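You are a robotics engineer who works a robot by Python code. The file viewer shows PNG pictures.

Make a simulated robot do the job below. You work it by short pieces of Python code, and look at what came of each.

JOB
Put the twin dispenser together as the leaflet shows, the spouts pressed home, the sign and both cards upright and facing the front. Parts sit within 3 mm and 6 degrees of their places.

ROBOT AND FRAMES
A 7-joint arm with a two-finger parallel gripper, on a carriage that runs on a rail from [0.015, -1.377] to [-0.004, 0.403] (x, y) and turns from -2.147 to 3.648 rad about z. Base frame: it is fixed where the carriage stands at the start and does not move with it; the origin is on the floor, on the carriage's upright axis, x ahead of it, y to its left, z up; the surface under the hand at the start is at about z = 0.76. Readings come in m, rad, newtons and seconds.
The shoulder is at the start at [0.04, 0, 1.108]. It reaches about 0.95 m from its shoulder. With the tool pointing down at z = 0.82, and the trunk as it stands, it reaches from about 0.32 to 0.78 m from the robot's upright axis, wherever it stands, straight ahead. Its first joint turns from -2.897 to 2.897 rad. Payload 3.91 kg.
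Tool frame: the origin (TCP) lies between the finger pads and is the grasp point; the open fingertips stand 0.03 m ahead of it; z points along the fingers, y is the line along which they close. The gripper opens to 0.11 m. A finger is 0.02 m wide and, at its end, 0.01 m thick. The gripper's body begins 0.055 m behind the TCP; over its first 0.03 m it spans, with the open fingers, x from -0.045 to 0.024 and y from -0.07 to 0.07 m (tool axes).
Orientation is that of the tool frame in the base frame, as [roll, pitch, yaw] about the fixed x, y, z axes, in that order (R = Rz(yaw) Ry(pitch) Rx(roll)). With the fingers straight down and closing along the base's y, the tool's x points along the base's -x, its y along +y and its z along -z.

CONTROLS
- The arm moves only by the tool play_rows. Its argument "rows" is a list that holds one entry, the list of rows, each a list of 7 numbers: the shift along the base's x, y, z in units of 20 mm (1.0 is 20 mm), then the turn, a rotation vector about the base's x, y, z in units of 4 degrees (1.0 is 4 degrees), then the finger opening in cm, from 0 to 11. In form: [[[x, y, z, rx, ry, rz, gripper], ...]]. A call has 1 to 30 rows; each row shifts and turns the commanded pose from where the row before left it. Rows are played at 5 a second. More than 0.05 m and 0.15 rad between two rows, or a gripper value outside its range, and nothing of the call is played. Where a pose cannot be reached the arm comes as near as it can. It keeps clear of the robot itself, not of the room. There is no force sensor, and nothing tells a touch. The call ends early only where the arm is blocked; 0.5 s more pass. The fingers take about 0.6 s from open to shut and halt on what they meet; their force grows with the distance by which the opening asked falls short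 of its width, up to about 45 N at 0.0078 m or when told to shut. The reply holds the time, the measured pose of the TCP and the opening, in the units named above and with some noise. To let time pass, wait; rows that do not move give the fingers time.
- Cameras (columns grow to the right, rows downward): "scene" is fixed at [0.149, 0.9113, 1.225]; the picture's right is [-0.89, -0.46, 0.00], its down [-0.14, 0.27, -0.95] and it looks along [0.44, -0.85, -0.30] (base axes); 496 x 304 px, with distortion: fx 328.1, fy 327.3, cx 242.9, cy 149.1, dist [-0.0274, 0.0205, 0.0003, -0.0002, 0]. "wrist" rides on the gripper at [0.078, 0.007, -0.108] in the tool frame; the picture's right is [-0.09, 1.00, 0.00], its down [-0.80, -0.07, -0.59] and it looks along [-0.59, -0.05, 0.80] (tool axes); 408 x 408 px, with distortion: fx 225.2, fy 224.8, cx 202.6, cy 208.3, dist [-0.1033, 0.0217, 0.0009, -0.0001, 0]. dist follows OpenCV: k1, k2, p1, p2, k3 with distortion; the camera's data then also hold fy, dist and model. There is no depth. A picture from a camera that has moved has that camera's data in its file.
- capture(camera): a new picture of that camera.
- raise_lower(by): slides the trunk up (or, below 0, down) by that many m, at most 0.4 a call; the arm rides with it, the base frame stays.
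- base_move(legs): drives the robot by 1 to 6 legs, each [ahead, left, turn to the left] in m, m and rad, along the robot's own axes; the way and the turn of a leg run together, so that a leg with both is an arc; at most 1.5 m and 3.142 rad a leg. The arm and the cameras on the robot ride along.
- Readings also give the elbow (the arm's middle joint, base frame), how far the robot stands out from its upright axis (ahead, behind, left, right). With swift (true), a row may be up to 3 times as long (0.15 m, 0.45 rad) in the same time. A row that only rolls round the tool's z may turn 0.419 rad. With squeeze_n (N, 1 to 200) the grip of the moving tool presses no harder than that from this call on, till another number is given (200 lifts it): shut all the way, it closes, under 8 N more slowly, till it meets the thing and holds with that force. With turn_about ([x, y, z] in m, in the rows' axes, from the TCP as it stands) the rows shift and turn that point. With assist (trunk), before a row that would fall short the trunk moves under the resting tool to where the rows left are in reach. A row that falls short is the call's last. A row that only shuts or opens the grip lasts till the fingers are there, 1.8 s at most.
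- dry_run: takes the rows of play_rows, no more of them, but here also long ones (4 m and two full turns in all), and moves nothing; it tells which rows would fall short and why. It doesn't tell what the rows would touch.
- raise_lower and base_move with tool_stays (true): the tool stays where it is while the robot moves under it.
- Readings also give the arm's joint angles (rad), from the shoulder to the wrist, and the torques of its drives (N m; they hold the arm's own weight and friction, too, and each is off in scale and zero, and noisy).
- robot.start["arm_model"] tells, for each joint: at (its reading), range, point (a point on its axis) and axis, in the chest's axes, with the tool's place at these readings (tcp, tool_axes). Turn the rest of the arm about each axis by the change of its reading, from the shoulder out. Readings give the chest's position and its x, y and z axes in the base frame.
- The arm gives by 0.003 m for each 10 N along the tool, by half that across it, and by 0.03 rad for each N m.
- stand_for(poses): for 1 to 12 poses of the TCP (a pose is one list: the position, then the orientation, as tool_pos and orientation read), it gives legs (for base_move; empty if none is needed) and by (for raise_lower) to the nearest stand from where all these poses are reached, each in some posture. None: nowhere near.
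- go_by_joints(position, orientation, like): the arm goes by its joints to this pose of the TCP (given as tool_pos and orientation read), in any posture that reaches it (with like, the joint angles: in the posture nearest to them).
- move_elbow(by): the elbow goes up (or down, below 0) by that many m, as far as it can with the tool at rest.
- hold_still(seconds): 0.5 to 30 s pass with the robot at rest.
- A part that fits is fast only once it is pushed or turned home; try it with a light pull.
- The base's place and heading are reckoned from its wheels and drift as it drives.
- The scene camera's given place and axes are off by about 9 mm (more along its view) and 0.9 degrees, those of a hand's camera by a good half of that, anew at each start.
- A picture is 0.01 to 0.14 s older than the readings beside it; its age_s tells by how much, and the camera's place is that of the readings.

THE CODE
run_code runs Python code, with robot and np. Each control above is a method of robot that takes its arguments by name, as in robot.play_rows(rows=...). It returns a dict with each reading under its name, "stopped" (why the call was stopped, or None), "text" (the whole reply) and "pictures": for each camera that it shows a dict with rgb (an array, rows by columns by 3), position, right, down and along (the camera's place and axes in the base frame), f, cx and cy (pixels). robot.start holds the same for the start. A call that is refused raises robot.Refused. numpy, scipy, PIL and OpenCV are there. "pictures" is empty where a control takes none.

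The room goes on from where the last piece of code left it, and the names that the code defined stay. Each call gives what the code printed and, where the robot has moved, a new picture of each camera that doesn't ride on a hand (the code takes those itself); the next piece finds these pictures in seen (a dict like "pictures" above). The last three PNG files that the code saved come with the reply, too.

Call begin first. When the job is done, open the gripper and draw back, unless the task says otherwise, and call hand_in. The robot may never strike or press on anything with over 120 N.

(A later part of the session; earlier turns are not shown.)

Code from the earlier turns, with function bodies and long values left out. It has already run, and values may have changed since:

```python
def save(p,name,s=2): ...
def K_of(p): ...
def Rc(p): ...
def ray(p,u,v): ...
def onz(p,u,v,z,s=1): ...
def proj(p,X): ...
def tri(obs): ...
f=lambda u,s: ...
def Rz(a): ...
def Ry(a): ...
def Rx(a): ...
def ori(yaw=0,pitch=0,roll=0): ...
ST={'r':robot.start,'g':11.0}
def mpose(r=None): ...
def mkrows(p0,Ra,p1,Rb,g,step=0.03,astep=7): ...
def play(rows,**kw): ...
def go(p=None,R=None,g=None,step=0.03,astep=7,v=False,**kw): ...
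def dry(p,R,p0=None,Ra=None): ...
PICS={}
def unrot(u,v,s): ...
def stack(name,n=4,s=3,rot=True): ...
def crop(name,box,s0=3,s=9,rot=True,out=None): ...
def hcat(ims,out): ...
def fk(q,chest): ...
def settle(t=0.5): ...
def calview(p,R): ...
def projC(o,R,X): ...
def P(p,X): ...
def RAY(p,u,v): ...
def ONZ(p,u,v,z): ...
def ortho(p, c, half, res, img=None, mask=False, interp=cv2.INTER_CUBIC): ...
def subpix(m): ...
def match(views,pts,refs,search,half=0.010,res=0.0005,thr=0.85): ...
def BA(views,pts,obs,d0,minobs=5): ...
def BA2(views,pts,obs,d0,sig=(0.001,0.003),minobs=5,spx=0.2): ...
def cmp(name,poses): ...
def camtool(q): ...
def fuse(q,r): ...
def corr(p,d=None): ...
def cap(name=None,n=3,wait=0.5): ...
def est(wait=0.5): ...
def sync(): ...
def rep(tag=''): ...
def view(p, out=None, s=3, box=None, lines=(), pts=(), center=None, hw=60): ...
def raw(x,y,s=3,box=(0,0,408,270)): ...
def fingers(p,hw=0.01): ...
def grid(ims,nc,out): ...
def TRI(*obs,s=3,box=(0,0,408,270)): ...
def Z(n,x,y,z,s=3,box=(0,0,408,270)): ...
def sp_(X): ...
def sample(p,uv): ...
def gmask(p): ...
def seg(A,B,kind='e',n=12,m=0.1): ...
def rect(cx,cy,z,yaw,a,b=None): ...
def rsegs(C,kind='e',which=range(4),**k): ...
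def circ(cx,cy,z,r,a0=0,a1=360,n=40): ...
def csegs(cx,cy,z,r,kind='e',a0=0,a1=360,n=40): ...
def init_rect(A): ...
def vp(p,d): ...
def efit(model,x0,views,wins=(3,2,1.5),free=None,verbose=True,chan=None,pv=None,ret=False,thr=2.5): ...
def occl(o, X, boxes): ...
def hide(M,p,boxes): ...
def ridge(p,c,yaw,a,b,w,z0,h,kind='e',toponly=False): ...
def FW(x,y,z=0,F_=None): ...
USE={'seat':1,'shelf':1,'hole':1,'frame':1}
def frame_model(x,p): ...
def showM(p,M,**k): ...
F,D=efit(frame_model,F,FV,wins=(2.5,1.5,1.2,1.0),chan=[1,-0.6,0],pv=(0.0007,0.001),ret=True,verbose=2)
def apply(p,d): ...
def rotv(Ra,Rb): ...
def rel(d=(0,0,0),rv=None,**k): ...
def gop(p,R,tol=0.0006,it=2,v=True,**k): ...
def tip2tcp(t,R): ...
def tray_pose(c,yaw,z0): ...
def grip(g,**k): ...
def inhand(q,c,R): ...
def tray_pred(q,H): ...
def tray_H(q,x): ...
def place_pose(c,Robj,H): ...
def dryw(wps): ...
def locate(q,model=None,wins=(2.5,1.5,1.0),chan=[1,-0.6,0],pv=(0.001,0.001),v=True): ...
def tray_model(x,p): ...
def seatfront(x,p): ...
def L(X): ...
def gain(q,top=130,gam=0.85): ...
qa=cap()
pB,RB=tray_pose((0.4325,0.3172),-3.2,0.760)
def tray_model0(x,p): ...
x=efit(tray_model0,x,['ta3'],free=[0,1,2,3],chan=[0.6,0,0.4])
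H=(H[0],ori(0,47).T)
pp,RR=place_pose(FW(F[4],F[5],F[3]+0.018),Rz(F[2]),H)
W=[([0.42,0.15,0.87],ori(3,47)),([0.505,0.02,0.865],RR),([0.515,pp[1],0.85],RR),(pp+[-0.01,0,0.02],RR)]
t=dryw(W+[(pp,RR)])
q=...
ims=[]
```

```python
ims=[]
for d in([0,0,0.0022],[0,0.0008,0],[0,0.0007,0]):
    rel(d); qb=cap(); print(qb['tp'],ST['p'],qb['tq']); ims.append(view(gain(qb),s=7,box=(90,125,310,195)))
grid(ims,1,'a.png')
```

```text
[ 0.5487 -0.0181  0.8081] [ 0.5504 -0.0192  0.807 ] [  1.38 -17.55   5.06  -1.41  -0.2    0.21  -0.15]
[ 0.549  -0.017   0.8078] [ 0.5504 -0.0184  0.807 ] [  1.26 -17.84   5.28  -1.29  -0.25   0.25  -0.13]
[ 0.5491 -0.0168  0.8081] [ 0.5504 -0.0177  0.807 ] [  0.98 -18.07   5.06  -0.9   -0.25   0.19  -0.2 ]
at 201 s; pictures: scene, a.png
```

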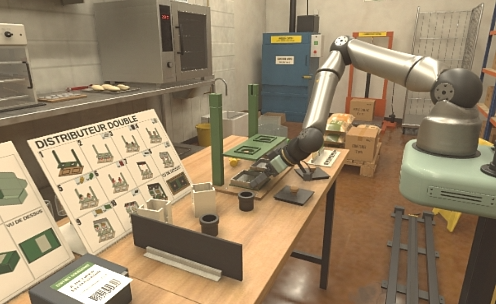

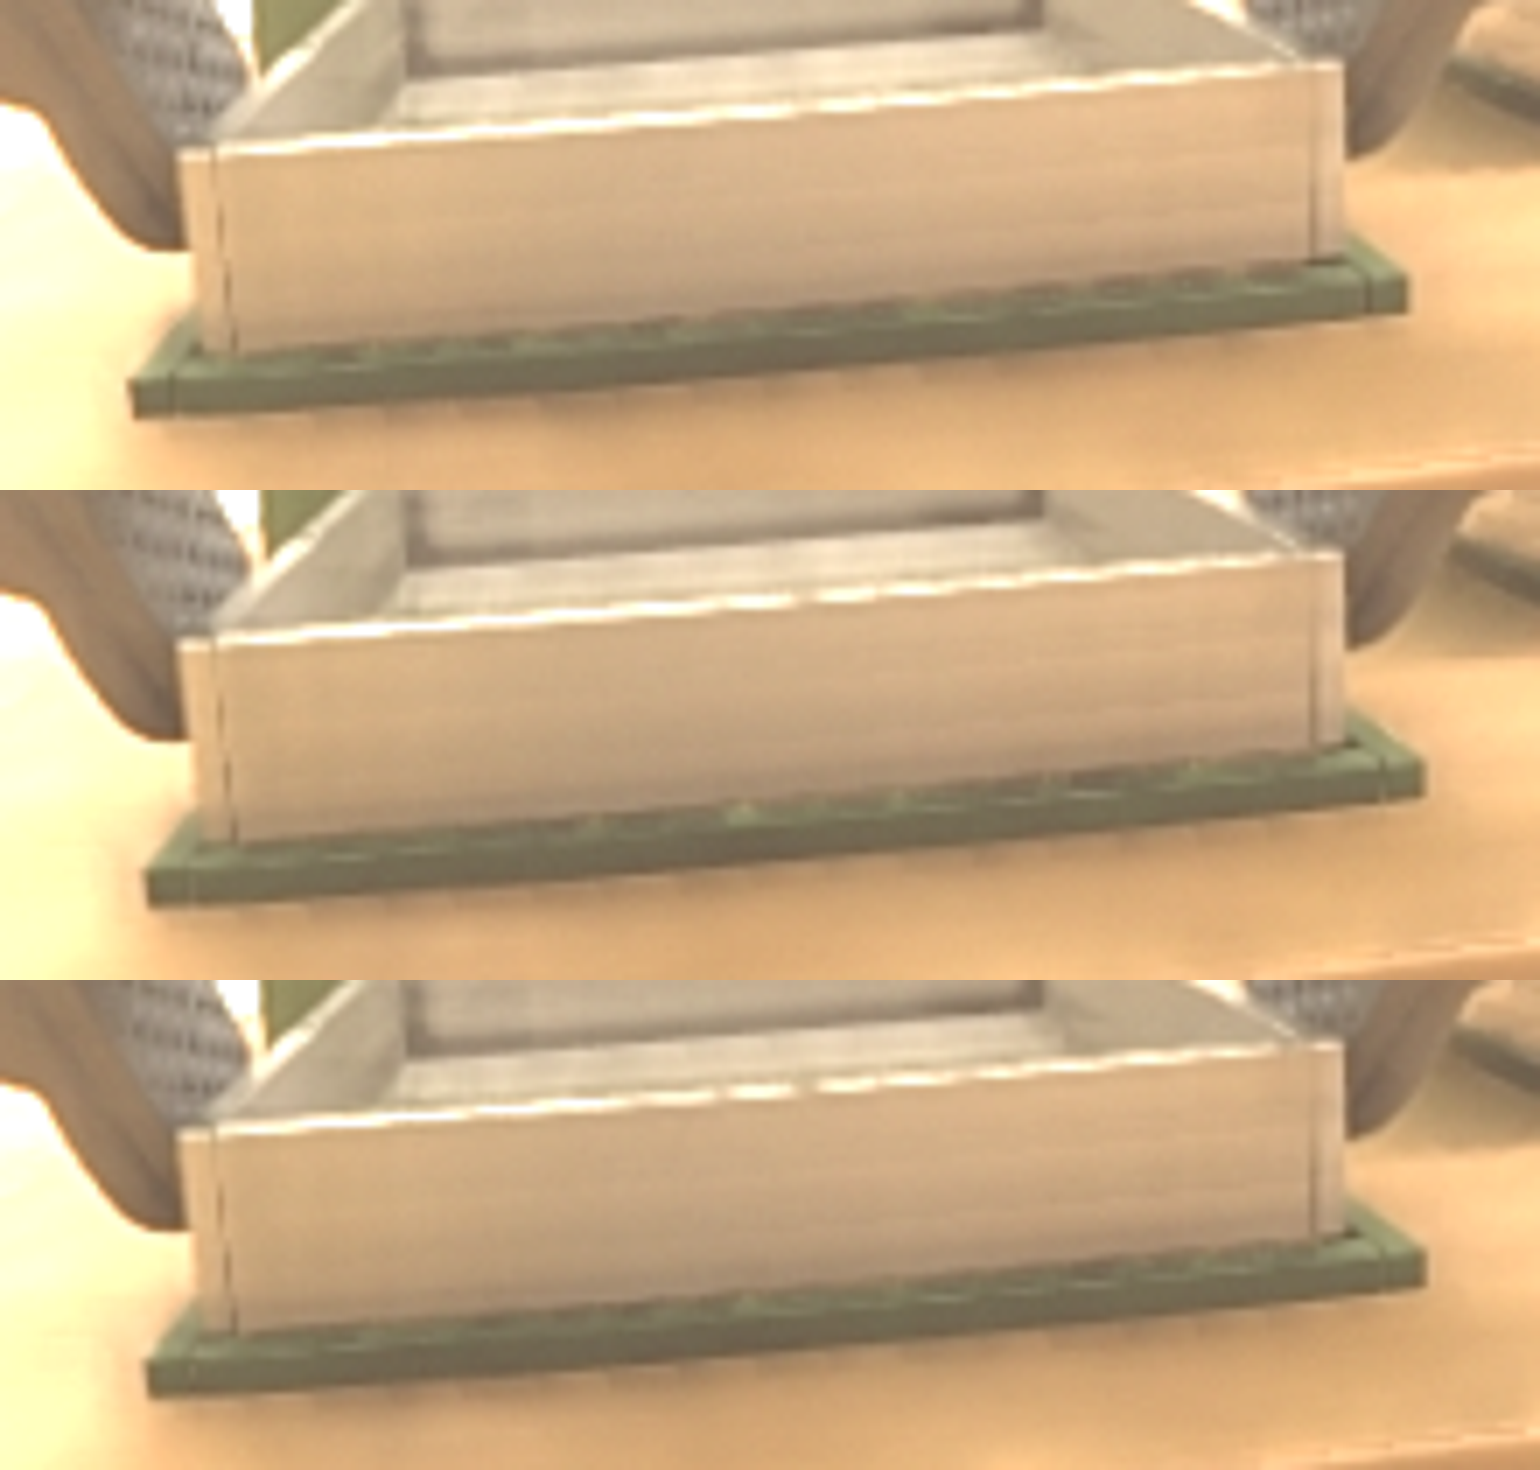

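```python
ims=[]
for d in([-0.001,-0.0006,0],[-0.0005,0,-0.0005],[0,-0.0005,-0.0005]):
    rel(d); qb=cap(); print(qb['tp'],ST['p'],qb['tq']); ims.append(view(gain(qb),s=7,box=(90,125,310,195)))
grid(ims,1,'a.png')
```

```text
[ 0.5487 -0.0168  0.8078] [ 0.5494 -0.0183  0.807 ] [  1.17 -17.48   4.29  -0.1    0.05   0.17  -0.27]
[ 0.5487 -0.017   0.8078] [ 0.5489 -0.0183  0.8065] [  1.63 -17.31   4.3   -0.04   0.12   0.22  -0.31]
[ 0.5479 -0.0177  0.8053] [ 0.5489 -0.0188  0.806 ] [  1.12 -17.92   4.86   0.67  -0.1    0.13  -0.27]
at 203 s; pictures: scene, a.png
```

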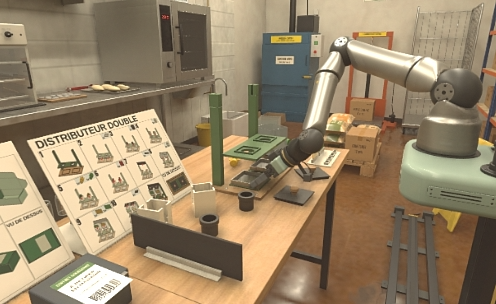

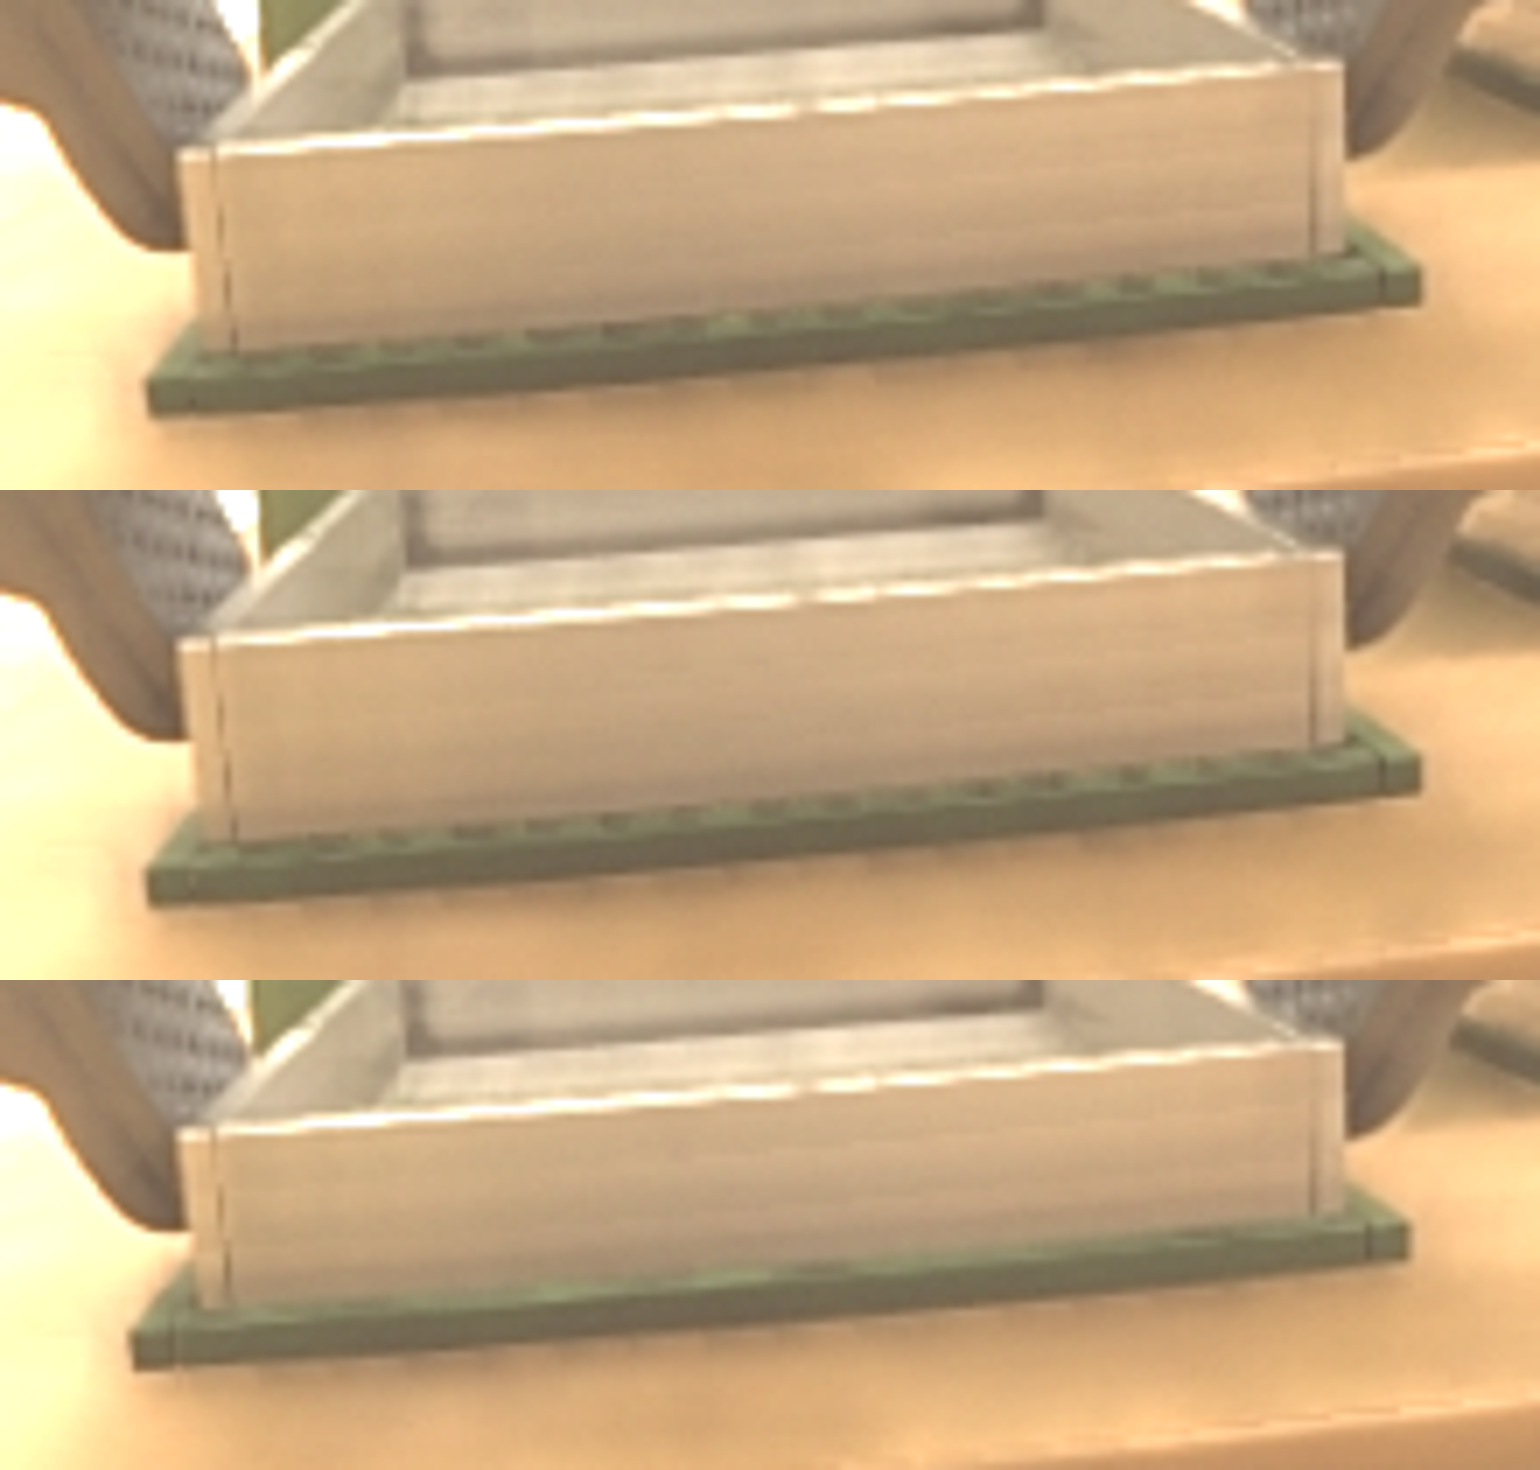

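```python
rel([0,0,-0.001]); print(est()[0]); print(grip(11))
rel([-0.015,0,0.025],step=0.01); rel([-0.02,0,0.02]); go([0.50,-0.09,0.88],ori(0,35)); q=cap('te')
TRAYS=[(FW(F[4],sg*F[5],F[3]+0.009),F[2],[0.052,0.052,0.01]) for sg in(1,-1)]; EXTRA=list(TRAYS)
q2=locate(q)
for sg in(1,-1):
    x0=[*FW(F[4],sg*F[5],F[3]+0.018),F[2],0.018,0,0]; print(np.array(x0)); x=efit(lambda x,p:rsegs(rect(0,0,0,0,0.0975)@(Rz(x[3])@Ry(x[5])@Rx(x[6])).T+x[:3],'r'),x0,[q2],free=[0,1,2,3,5,6])
view(q2,'a.png')
```

```text
[ 0.5479 -0.0177  0.805 ]
0.1101
locate d [-0.44 -0.16 -0.27  0.39  0.16 -0.21]
[ 0.6008 -0.0161  0.7904  0.7864  0.018   0.      0.    ]
fit [ 0.6003 -0.0165  0.7893  1.2232  0.018  -0.2489  0.0907] n 42 med px 0.09 
[ 0.6028 -0.1662  0.7904  0.7864  0.018   0.      0.    ]
fit [ 0.6034 -0.1669  0.7891  0.0705  0.018  -0.526  -0.337 ] n 42 med px 0.08
at 209 s; pictures: scene, a.png
```

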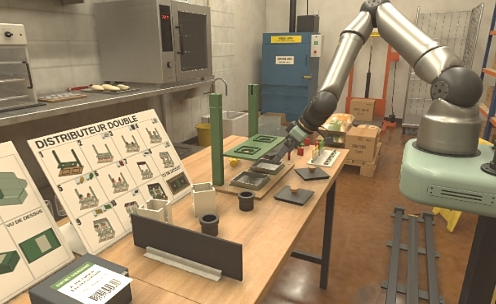

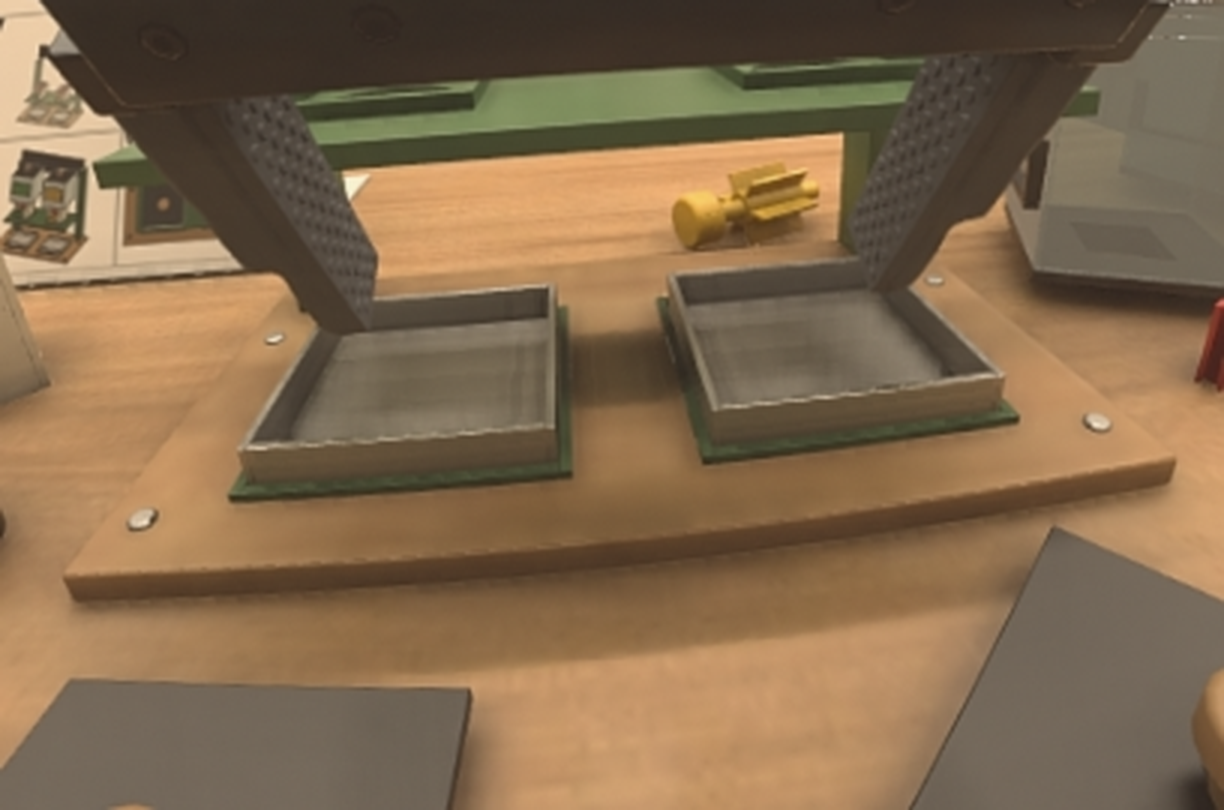

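```python
go([0.49,-0.09,0.96],ori(0,10)); go([0.61,-0.016,0.96],ori(F[2],0))
USE['seat']=0
def vis(q=None,**k):
    q=q or cap(); return locate(q,v=False,**k)
q=vis(); p0=q['tp'].copy(); c0=ST['p'].copy(); print(p0-c0)
for d in [[0,0,-2],[0,.3,0],[0,.3,0],[0,.3,0],[0,.3,0],[0,-.3,0],[0,-.3,0],[0,-.3,0],[0,-.3,0],[0,-1,0],[0,1,0],[.3,0,0],[.3,0,0],[.3,0,0],[-.3,0,0],[-.3,0,0],[-.3,0,0],[-1,0,0],[1,0,0],[0,0,-1],[0,0,-1],[0,0,-2],[0,0,3],[0,0,0],[0,0,0]]:
    rel(np.array(d)/1000); q0=cap(); q=vis(q0); print(d,'cmd',np.round((ST['p']-c0)*1000,1),'vis-cmd',np.round((q['tp']-ST['p'])*1000,2),'est-vis',np.round((q0['tp']-q['tp'])*1000,2),np.round(rotv(q['tR'],ST['R'])*1000,1))
```

```text
[-0.0023  0.001   0.0014]
[0, 0, -2] cmd [ 0.  0. -2.] vis-cmd [-2.27  0.97  0.87] est-vis [-0.26 -0.56 -0.21] [ 1.4 -4.4  3.2]
[0, 0.3, 0] cmd [ 0.   0.3 -2. ] vis-cmd [-2.24  0.65  0.91] est-vis [-0.28 -0.54 -0.18] [ 1.5 -4.4  3.1]
[0, 0.3, 0] cmd [ 0.   0.6 -2. ] vis-cmd [-1.27  0.8   0.87] est-vis [-0.43 -0.06 -0.26] [ 1.6 -3.6  3. ]
[0, 0.3, 0] cmd [ 0.   0.9 -2. ] vis-cmd [-1.69  1.2   0.01] est-vis [-0.23 -0.41 -0.74] [ 1.7 -3.   3.2]
[0, 0.3, 0] cmd [ 0.   1.2 -2. ] vis-cmd [-1.48  0.67  0.42] est-vis [-0.36 -0.27 -0.9 ] [ 1.7 -3.2  3.2]
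[0, -0.3, 0] cmd [ 0.   0.9 -2. ] vis-cmd [-0.75  1.43  0.41] est-vis [-0.71  0.11 -0.37] [ 1.8 -4.6  3.7]
[0, -0.3, 0] cmd [ 0.   0.6 -2. ] vis-cmd [-0.75  1.76  0.43] est-vis [-0.71  0.11 -0.39] [ 1.7 -4.6  3.8]
[0, -0.3, 0] cmd [ 0.   0.3 -2. ] vis-cmd [-1.02  0.72  0.41] est-vis [ 0.02 -0.62 -0.51] [ 1.3 -3.3  3.1]
[0, -0.3, 0] cmd [ 0.  0. -2.] vis-cmd [-1.06  1.02  0.41] est-vis [ 0.05 -0.62 -0.51] [ 1.3 -3.3  3. ]
[0, -1, 0] cmd [ 0. -1. -2.] vis-cmd [-0.5   1.11  0.36] est-vis [-0.2  -1.02 -0.22] [ 1.3 -3.   2.7]
[0, 1, 0] cmd [ 0.  0. -2.] vis-cmd [-1.16  0.97  0.45] est-vis [-0.11 -0.53 -1.31] [ 1.9 -4.8  3. ]
[0.3, 0, 0] cmd [ 0.3  0.  -2. ] vis-cmd [-1.45  0.96  0.42] est-vis [-0.13 -0.53 -1.28] [ 1.9 -4.8  3. ]
[0.3, 0, 0] cmd [ 0.6  0.  -2. ] vis-cmd [-1.08  1.17  0.49] est-vis [ 0.11 -0.57 -0.65] [ 1.5 -4.9  3.1]
[0.3, 0, 0] cmd [ 0.9  0.  -2. ] vis-cmd [-1.39  1.17  0.5 ] est-vis [ 0.12 -0.57 -0.66] [ 1.4 -4.9  3.1]
[-0.3, 0, 0] cmd [ 0.6  0.  -2. ] vis-cmd [-1.08  1.17  0.46] est-vis [ 0.11 -0.57 -0.62] [ 1.4 -4.9  3. ]
[-0.3, 0, 0] cmd [ 0.3  0.  -2. ] vis-cmd [-0.79  1.18  0.48] est-vis [ 0.11 -0.58 -0.64] [ 1.4 -4.9  3.1]
[-0.3, 0, 0] cmd [ 0.  0. -2.] vis-cmd [-0.47  1.18  0.48] est-vis [ 0.1  -0.58 -0.64] [ 1.5 -5.   3. ]
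[-1, 0, 0] cmd [-1.  0. -2.] vis-cmd [0.03 2.04 0.58] est-vis [-0.1   0.23 -0.3 ] [ 1.6 -4.4  2.8]
[1, 0, 0] cmd [ 0.  0. -2.] vis-cmd [-0.42  1.1   0.58] est-vis [ 0.02 -0.34 -0.81] [ 2.1 -3.8  3. ]
[0, 0, -1] cmd [ 0.  0. -3.] vis-cmd [-0.48  1.21  0.53] est-vis [-0.23 -0.16 -0.68] [ 1.3 -3.6  3.3]
[0, 0, -1] cmd [ 0.  0. -4.] vis-cmd [-0.59  1.17  0.61] est-vis [-0.63 -0.44 -0.48] [ 2.  -4.   3.8]
[0, 0, -2] cmd [ 0.  0. -6.] vis-cmd [-0.49  1.07 -0.61] est-vis [-0.03 -0.03 -0.93] [ 1.7 -5.   3.1]
[0, 0, 3] cmd [ 0.  0. -3.] vis-cmd [-1.31  0.56 -0.5 ] est-vis [-0.35  0.03 -0.8 ] [ 2.3 -3.5  3.6]
[0, 0, 0] cmd [ 0.  0. -3.] vis-cmd [-1.3   0.55 -0.52] est-vis [-0.36  0.04 -0.82] [ 2.4 -3.5  3.5]
[0, 0, 0] cmd [ 0.  0. -3.] vis-cmd [-1.29  0.56 -0.53] est-vis [-0.37  0.02 -0.82] [ 2.3 -3.5  3.4]
at 234 s; pictures: scene
```

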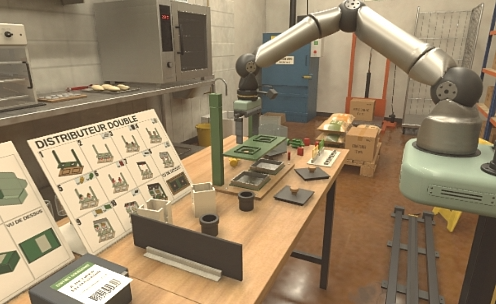

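```python
go([0.55,0.03,0.97],ori(0,0)); go([0.535,0.14,0.90],ori(0,0)); cap('p1')
go([0.50,0.14,0.86],ori(0,15)); cap('p2')
go([0.50,0.29,0.87],ori(0,15)); cap('p3')
go([0.55,0.29,0.90],ori(0,0)); cap('p4')
view('p1','a.png');view('p2','b.png');view('p3','c.png')
```

```text
at 243 s; pictures: scene, a.png, b.png, c.png
```

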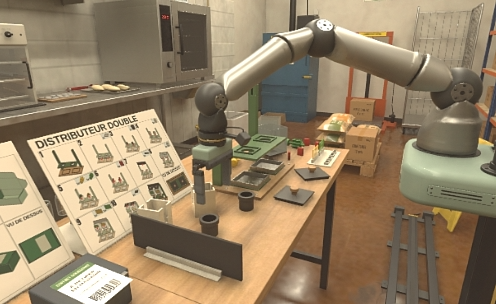

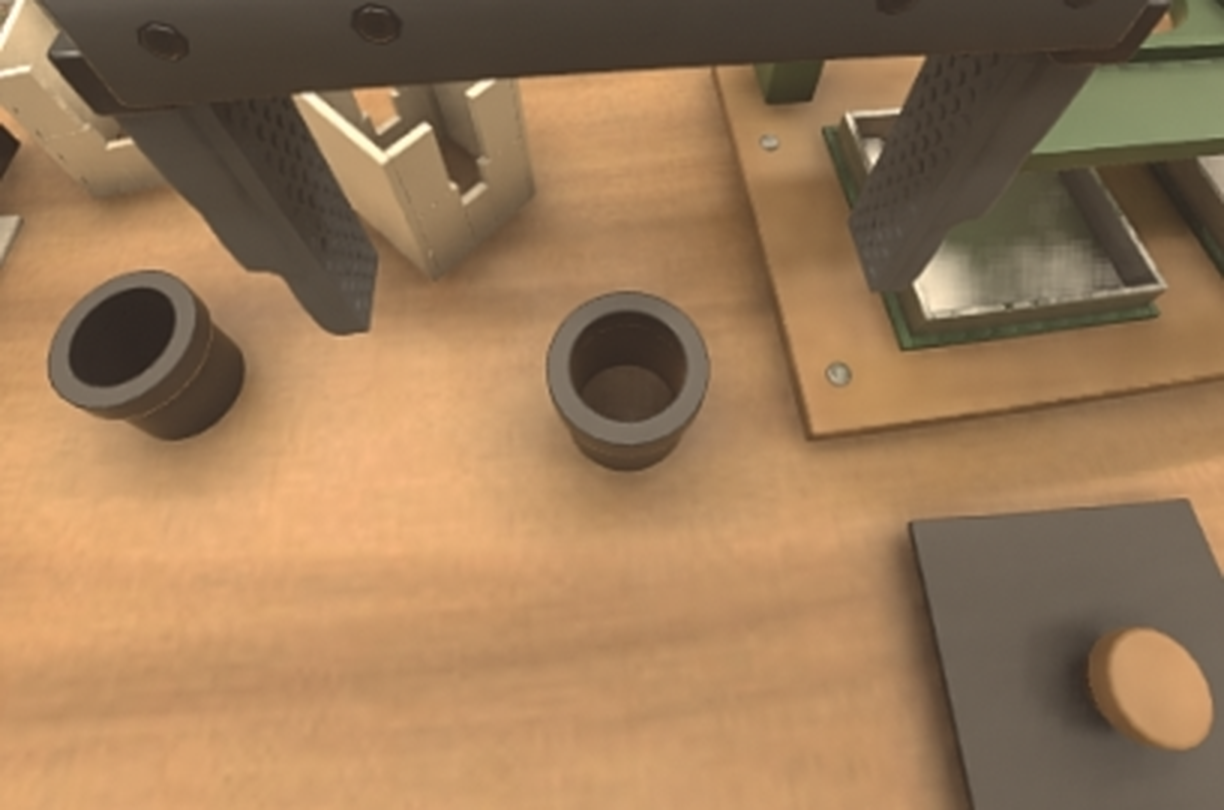

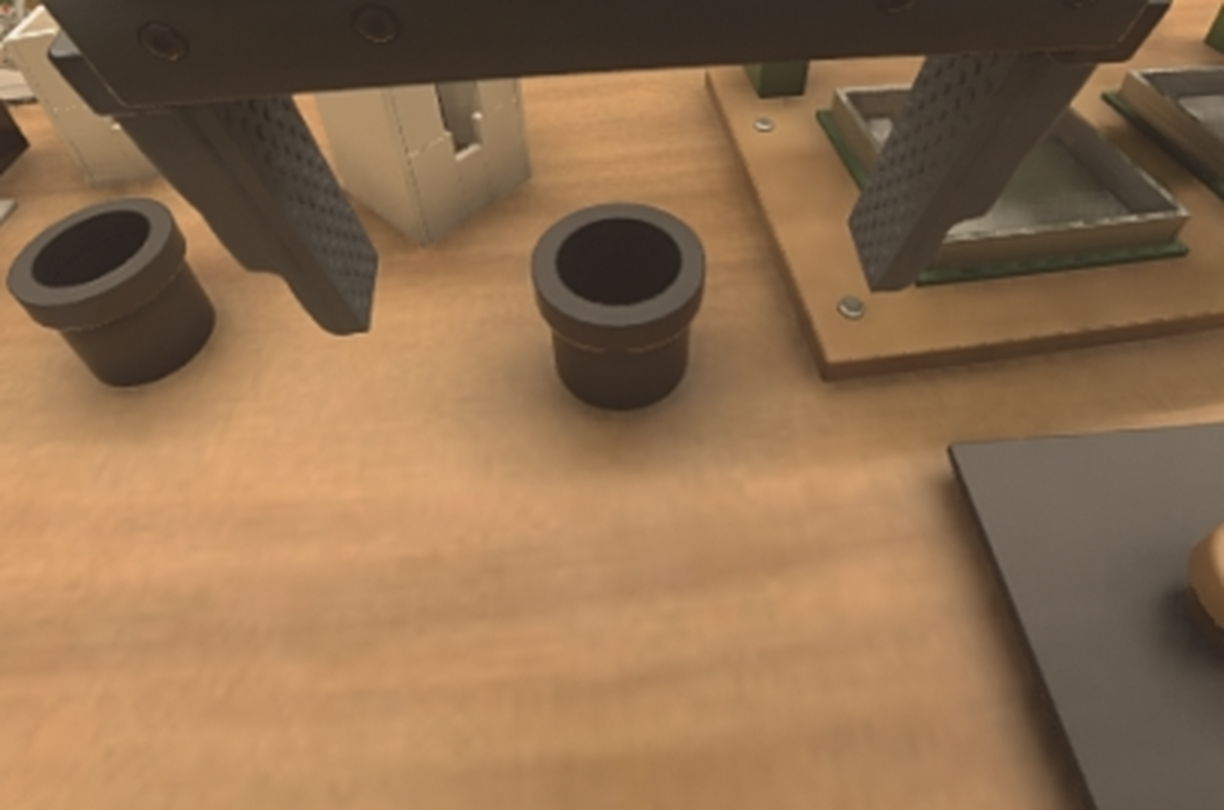

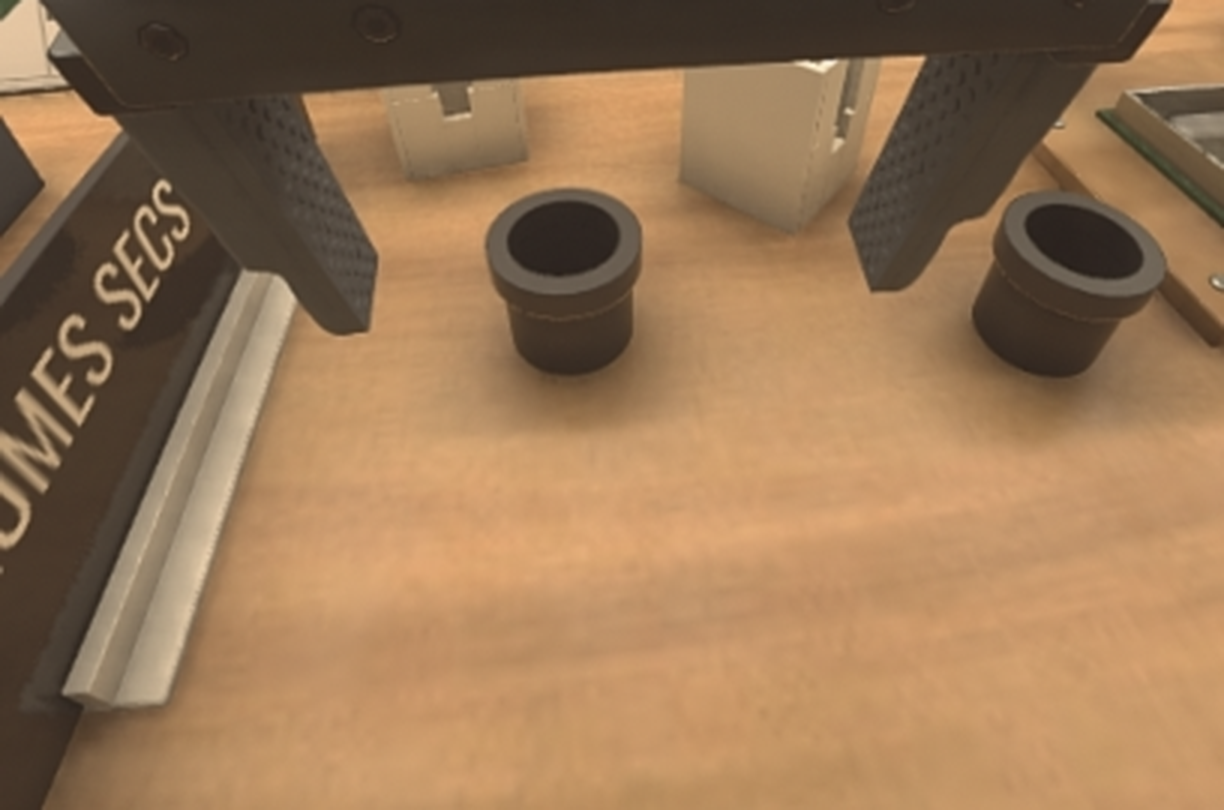

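```python
def spout_one(c,dims,p,R=np.eye(3)):
    ro,ri,rb,h,hf=dims; ol=(p['o']-np.array(c))@R; an=np.degrees(np.arctan2(ol[1],ol[0]))
    M=csegs(0,0,0,ro,'e',an+100,an+260,20)+csegs(0,0,0,ri,'e',0,360,30)+csegs(0,0,-h,rb,'e',an-55,an+55,16)
    return [(X@R.T+c,T@R.T,k) for X,T,k in M]
def spouts(x,p): return spout_one([x[0],x[1],x[4]],x[5:],p)+spout_one([x[2],x[3],x[4]],x[5:],p)
print(Z('p1',628,368,0.806),Z('p3',564,242,0.806))
c1=Z('p1',628,368,0.806);c2=Z('p3',564,242,0.806)
x,D=efit(spouts,[*c1[:2],*c2[:2],0.806,0.025,0.018,0.0215,0.046,0.01],['p1','p2','p3','p4'],free=range(9),pv=(0.0007,0.001),ret=True,verbose=2)
SP=x.copy(); q=apply(PICS['p2'],D[1]); print(D*1000)
im=view(q,s=9,center=[*x[:2],0.79],hw=50,lines=[(m[0],'cyan') for m in spouts(x,q)]+[(circ(x[0],x[1],x[4]-0.010,x[5],90,270),'magenta')]); im.save('a.png')
```

```text
[0.5367 0.1397 0.806 ] [0.5558 0.3064 0.806 ]
fit [0.5384 0.1396 0.5594 0.3062 0.8055 0.0252 0.0181 0.0218 0.0442 0.01  ] n 517 med px 0.09 sd*1e3 [0.58 0.51 0.66 0.51 0.82 0.12 0.08 0.15 0.28]
[[-0.0368 -0.0672 -0.0431  0.2003 -0.0331  0.5298]
 [ 0.0297  0.0141 -0.0624 -0.0605 -0.2967 -0.3655]
 [-0.0521 -0.4298  0.2591  0.0513 -0.3279 -0.0901]
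 [ 0.0591  0.483  -0.1536 -0.0421  0.0691 -0.1389]]
at 243 s; pictures: a.png
```

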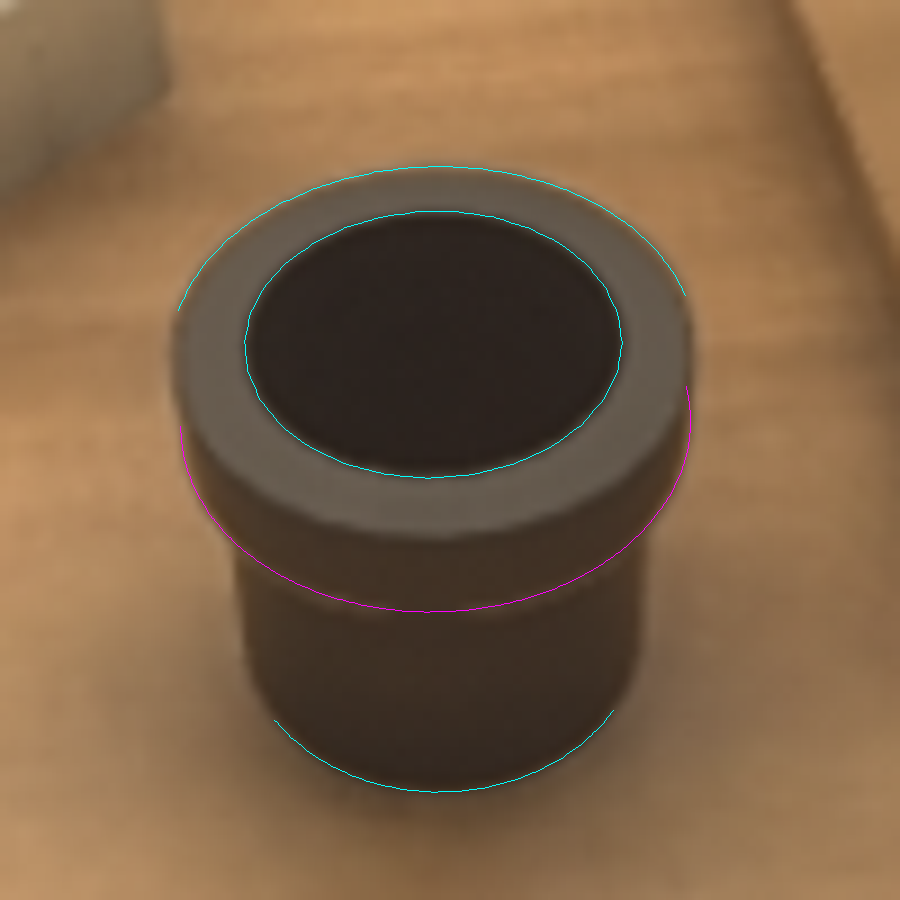

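```python
SD=[0.0252,0.0181,0.0218,0.0445,0.01]
def spout_m(x,p): return spout_one(x[:3],SD,p,Ry(x[3])@Rx(x[4]))
def pick_spout(c):
    R=ori(F[2],0)
    go([c[0],c[1],0.89],R,g=7); go([c[0],c[1],0.85],R); q=cap()
    x=efit(spout_m,[c[0],c[1],0.8055,0,0],[q],free=[0,1,2])
    tp=tip2tcp(x[:3]+[0,0,-0.009],R); rel(tp-q['tp'],rotv(R,q['tR']),step=0.01); q=cap()
    x=efit(spout_m,x,[q],free=[0,1,2]); tp=tip2tcp(x[:3]+[0,0,-0.009],R); print('left mm',(tp-q['tp'])*1000)
    if np.linalg.norm(tp-q['tp'])>0.001: rel(tp-q['tp']); q=cap(); x=efit(spout_m,x,[q],free=[0,1,2])
    H=inhand(q,x[:3],np.eye(3))
    print('grip',grip(4,squeeze_n=40)); rel([0,0,0.03],step=0.01); q=cap()
    x=efit(spout_m,[*(q['tp']+q['tR']@H[0]),0,0],[q],verbose=2); H2=inhand(q,x[:3],Ry(x[3])@Rx(x[4])); print(H[0],H2[0],H2[1][:,2])
    showM(q,spout_m(x,q),s=9,center=x[:3],hw=60,out='a.png'); return H2
go([0.54,0.14,0.92],ori(0,0))
H=pick_spout(SP[:2])
```

```text
fit [0.5378 0.1397 0.8063 0.     0.    ] n 66 med px 0.09 
fit [0.538  0.1398 0.8056 0.     0.    ] n 65 med px 0.09 
left mm [-0.4424  1.7801  0.0695]
fit [0.538  0.1399 0.8058 0.     0.    ] n 66 med px 0.11 
grip 0.0486
fit [ 0.5384  0.1411  0.8357  0.2424 -0.0751] n 61 med px 0.09 sd*1e3 [  0.17   0.1    0.24 191.55 270.61]
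[-0.0003  0.0012  0.021 ] [-0.0007  0.0005  0.021 ] [ 0.0006 -0.0016 -1.    ]
at 252 s; pictures: scene, a.png
```

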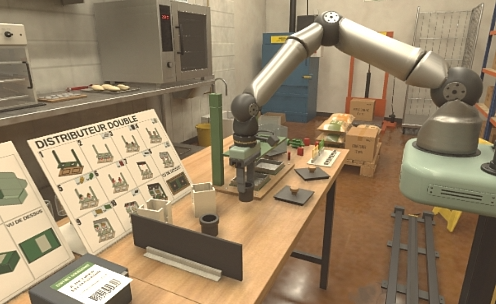

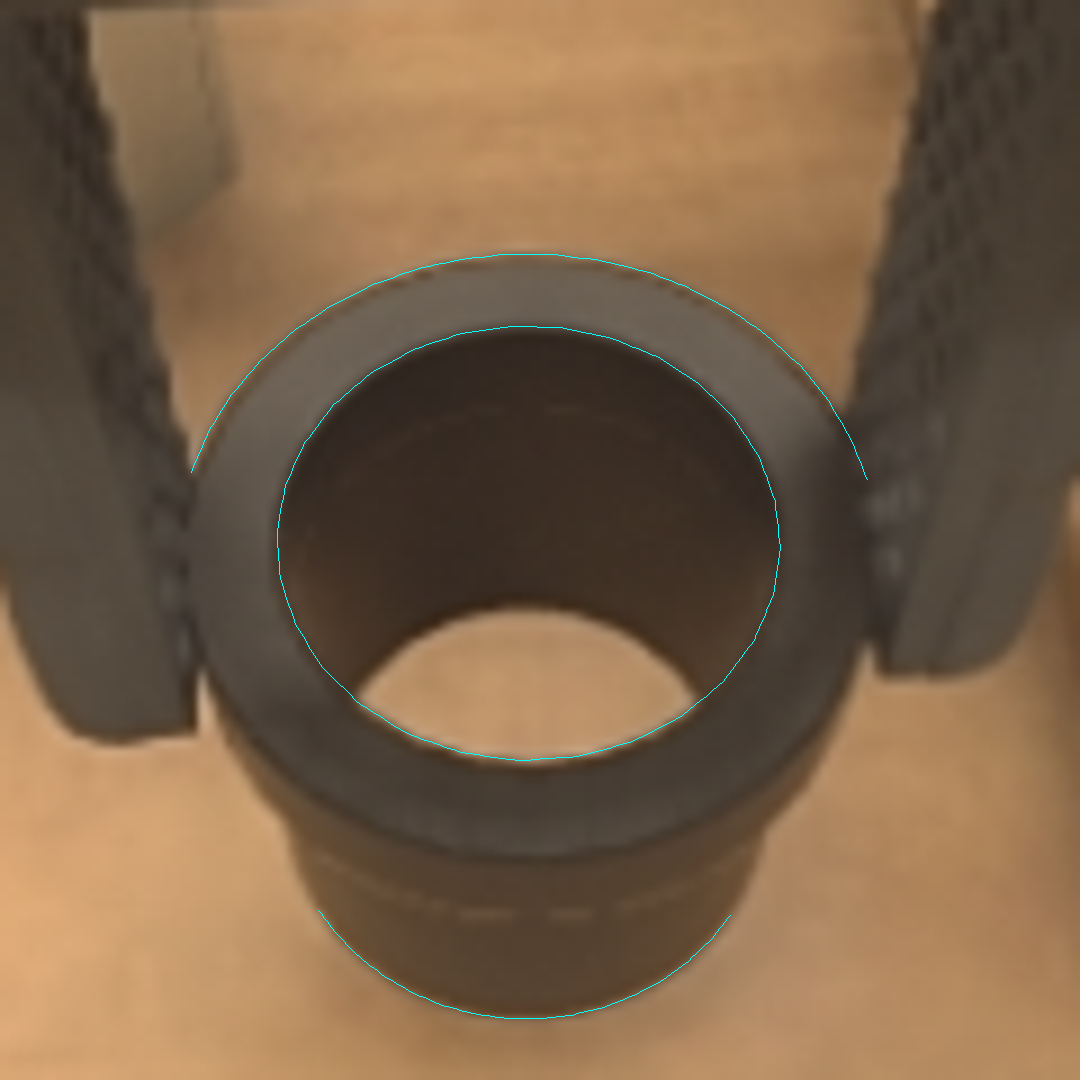

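```python
STATIC=list(TRAYS)
def cylbox(c,r,hh): return [(np.array(c),a,[r*0.97,r*0.27,hh]) for a in range(0,180,30)]
def spout_occ(q):
    c=q['tp']+q['tR']@H[0]; return cylbox(c-[0,0,0.005],0.0265,0.006)+cylbox(c-[0,0,0.022],0.023,0.023)
OCC=spout_occ
def vis(q=None,**k):
    global EXTRA
    q=q or cap(); EXTRA=STATIC+(OCC(q) if OCC else []); r=locate(q,v=False,**k); r['raw']=q; return r
def servo(target,R,Hp=np.zeros(3),tol=0.00025,ztol=0.0008,rtol=0.004,maxit=10,v=True,vf=None):
    # bring the tool point Hp to target, tool to R
    for i in range(maxit+1):
        q=(vf or vis)(); e=np.array(target)-(q['tp']+q['tR']@Hp); er=rotv(R,q['tR'])
        if v: print('  servo',i,np.round(e*1000,2),np.round(np.degrees(er),2))
        if (np.linalg.norm(e[:2])<tol and abs(e[2])<ztol and np.linalg.norm(er)<rtol) or i==maxit: return q
        if np.linalg.norm(er)<rtol*0.8: er=er*0
        d=e-np.cross(er,q['tR']@Hp)
        if abs(e[2])<ztol*0.7: d[2]=0
        rel(d*(1 if np.linalg.norm(d)>0.002 else 0.8),er)
def descend(target,Hp,zs,lag=0.002,corr_xy=0.5,vf=None,v=True,q=None):
    # go down through the heights zs of the point Hp; stop where it lags
    q=q or (vf or vis)(); X=q['tp']+q['tR']@Hp; zc=X[2]
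    for z in zs:
        e=(np.array(target)-X)*corr_xy; e[2]=z-zc
        rel(e,step=0.004); zc=z
        q=(vf or vis)(); X=q['tp']+q['tR']@Hp
        if v: print('  down to %.4f at'%z,np.round((X-target)*1000,2),'lag %.1f'%((X[2]-z)*1000),'rot',np.round(np.degrees(rotv(q['tR'],ST['R'])),2),'tq',q['tq'][[0,1,3]])
        if X[2]-z>lag: return False,q
    return True,q
R=ori(F[2],0); Hb=H[0]+H[1]@[0,0,-0.0445]
hole=FW(0,-F[5],F[9])
go([0.54,0.14,0.98],R); go(hole+[0,0,0.025]-R@Hb,R); go(hole+[0,0,0.006]-R@Hb,R,step=0.01)
q=servo(hole+[0,0,0.002],R,Hb)
showM(q,frame_model(F,q)+spout_m([*(q['tp']+q['tR']@H[0]),0,0],q),s=4,out='a.png')
```

```text
servo 0 [ 0.57 -0.12 -3.65] [ 0.11 -0.19 -0.  ]
  servo 1 [ 0.74 -0.19 -0.74] [-0.15  0.3   0.06]
  servo 2 [-0.33 -0.54 -0.36] [ 0.06 -0.16  0.01]
  servo 3 [0.08 0.77 0.64] [ 0.06 -0.19 -0.04]
  servo 4 [-0.29 -0.7  -0.41] [-0.15  0.21  0.05]
  servo 5 [-0.54  0.13 -0.44] [ 0.11 -0.21 -0.02]
  servo 6 [-0.   -0.88 -0.49] [-0.12  0.27  0.08]
  servo 7 [-0.06  1.01 -0.24] [ 0.09 -0.19 -0.03]
  servo 8 [ 0.37  0.09 -1.22] [ 0.12 -0.2  -0.04]
  servo 9 [-1.13  0.46 -0.16] [-0.11  0.23 -0.  ]
  servo 10 [ 0.24  0.05 -0.06] [-0.11  0.26 -0.01]
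at 267 s; pictures: scene, a.png
```

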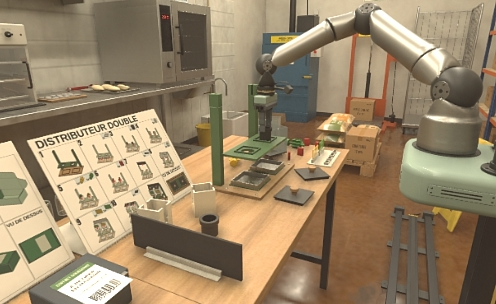

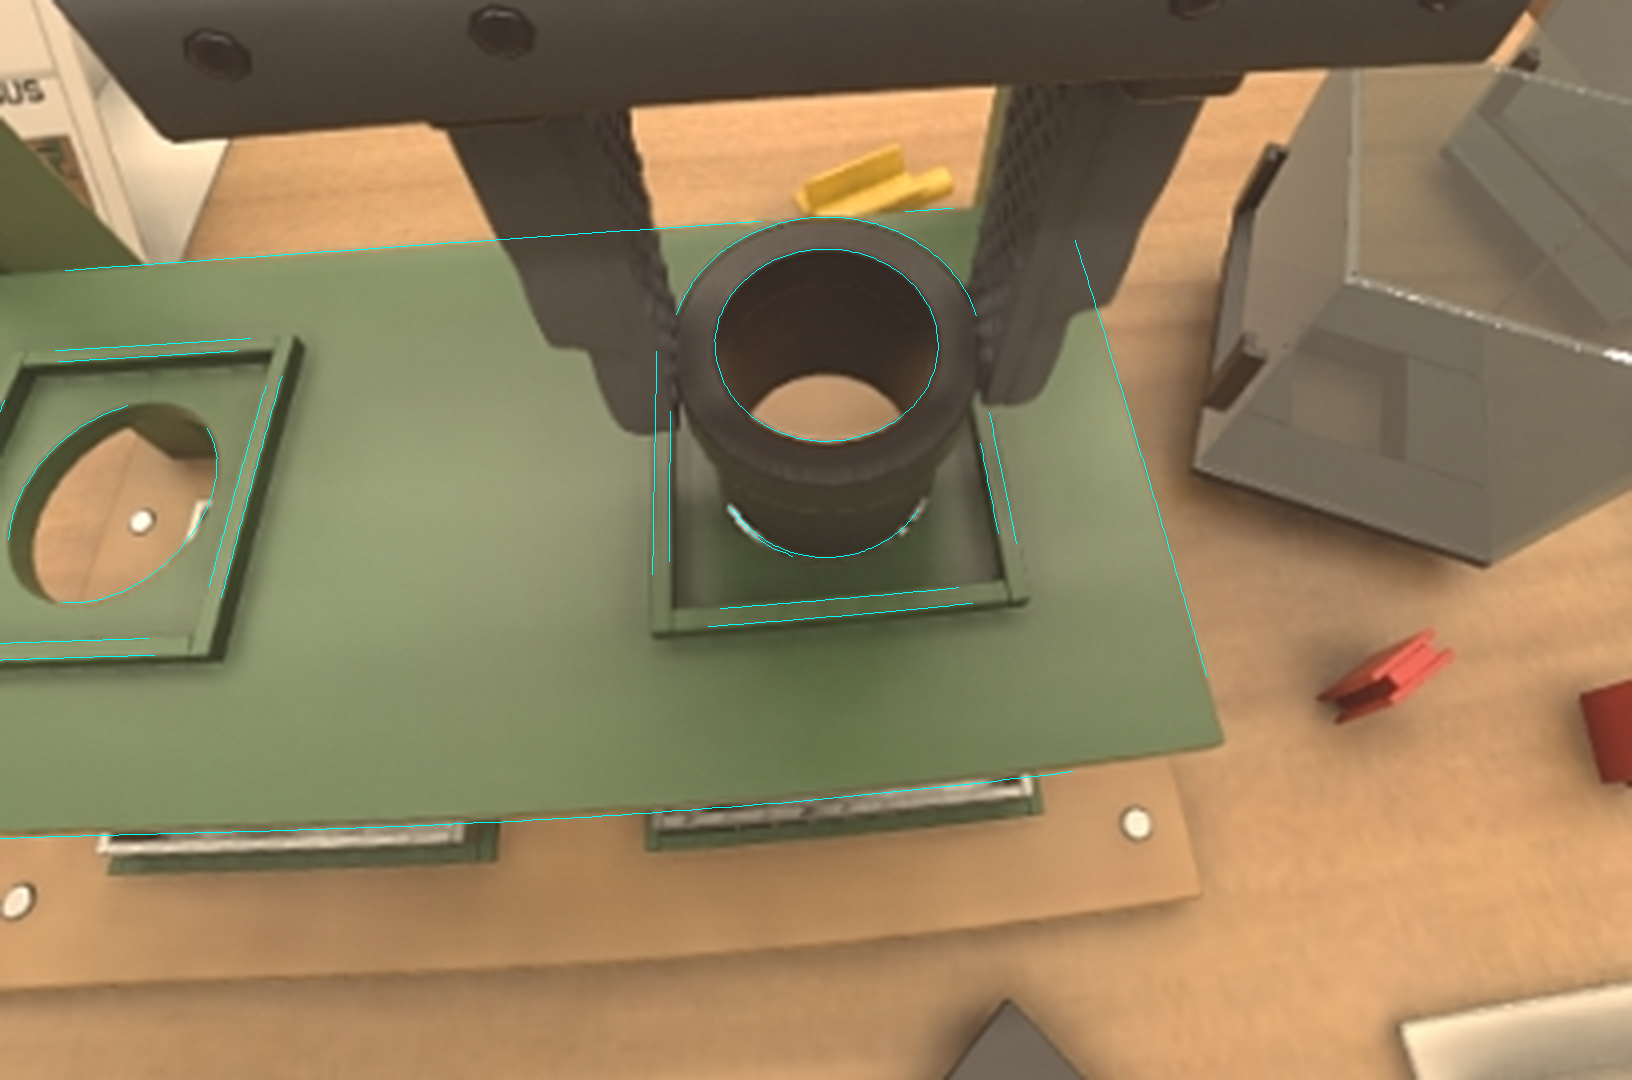

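```python
def servo(target,R,Hp=np.zeros(3),tol=0.00025,ztol=0.0009,rtol=0.007,maxit=10,v=True,vf=None):
    for i in range(maxit+1):
        q=(vf or vis)(); e=np.array(target)-(q['tp']+q['tR']@Hp); er=rotv(R,q['tR'])
        done=(np.linalg.norm(e[:2])<tol and abs(e[2])<ztol and np.linalg.norm(er)<rtol) or i==maxit
        if v and (done or i==0): print('  servo',i,np.round(e*1000,2),np.round(np.degrees(er),2))
        if done: return q
        er=er*(0 if np.linalg.norm(er)<rtol*0.9 else (0.55 if np.linalg.norm(er)<0.02 else 0.9))
        d=e-np.cross(er,q['tR']@Hp)
        if abs(e[2])<ztol*0.7: d[2]=0
        rel(d*(1 if np.linalg.norm(d)>0.002 else 0.6),er)
ok,q=descend(hole,Hb,F[9]+np.array([0,-0.002,-0.004,-0.007]),q=q); print(ok)
```

```text
down to 0.8849 at [-0.61 -0.18  0.46] lag 0.5 rot [ 0.16 -0.28 -0.16] tq [  1.47 -22.21  -6.82]
  down to 0.8829 at [-0.94  0.56 -1.61] lag 0.4 rot [ 0.12 -0.36 -0.15] tq [  1.19 -21.9   -6.2 ]
  down to 0.8809 at [ 0.26  0.41 -4.54] lag -0.5 rot [ 0.22 -0.32 -0.08] tq [  1.39 -22.22  -6.38]
  down to 0.8779 at [ 0.2   0.37 -7.06] lag -0.1 rot [ 0.13 -0.34 -0.12] tq [  1.62 -22.23  -6.6 ]
True
at 271 s; pictures: scene
```

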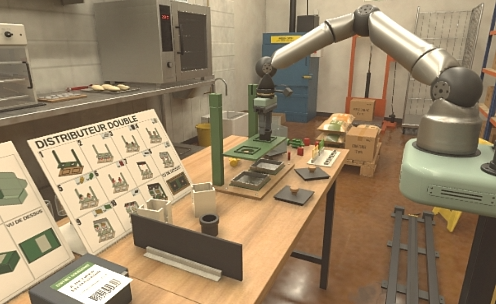

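```python
ok,q=descend(hole,Hb,F[9]-np.array([0.012,0.017,0.021,0.024,0.0265,0.0285]),q=q); print(ok)
x=efit(spout_m,[*(q['tp']+q['tR']@H[0]),0,0],[q],free=[0,1,2]) if 0 else None
view(q,'a.png',s=7,center=hole,hw=(100,70),lines=[(m[0],'cyan') for m in spout_m([*(q['tp']+q['tR']@H[0]),0,0],q)[:2]])
```

```text
down to 0.8729 at [  0.51   0.33 -12.04] lag -0.0 rot [ 0.14 -0.31 -0.03] tq [  1.4  -22.55  -6.4 ]
  down to 0.8679 at [ -0.3    0.05 -16.92] lag 0.1 rot [ 0.17 -0.31 -0.07] tq [  1.46 -22.84  -6.46]
  down to 0.8639 at [ -0.35  -0.01 -20.6 ] lag 0.4 rot [ 0.17 -0.31 -0.1 ] tq [  1.57 -22.93  -6.52]
  down to 0.8609 at [ -0.29  -0.02 -23.69] lag 0.3 rot [ 0.2  -0.32 -0.06] tq [  1.64 -22.58  -6.1 ]
  down to 0.8584 at [ -0.26  -0.01 -26.77] lag -0.3 rot [ 0.19 -0.28 -0.03] tq [  1.44 -22.82  -6.32]
  down to 0.8564 at [ -0.33   0.02 -28.45] lag 0.1 rot [ 0.19 -0.29 -0.09] tq [  1.44 -22.72  -6.36]
True
at 278 s; pictures: scene, a.png
```

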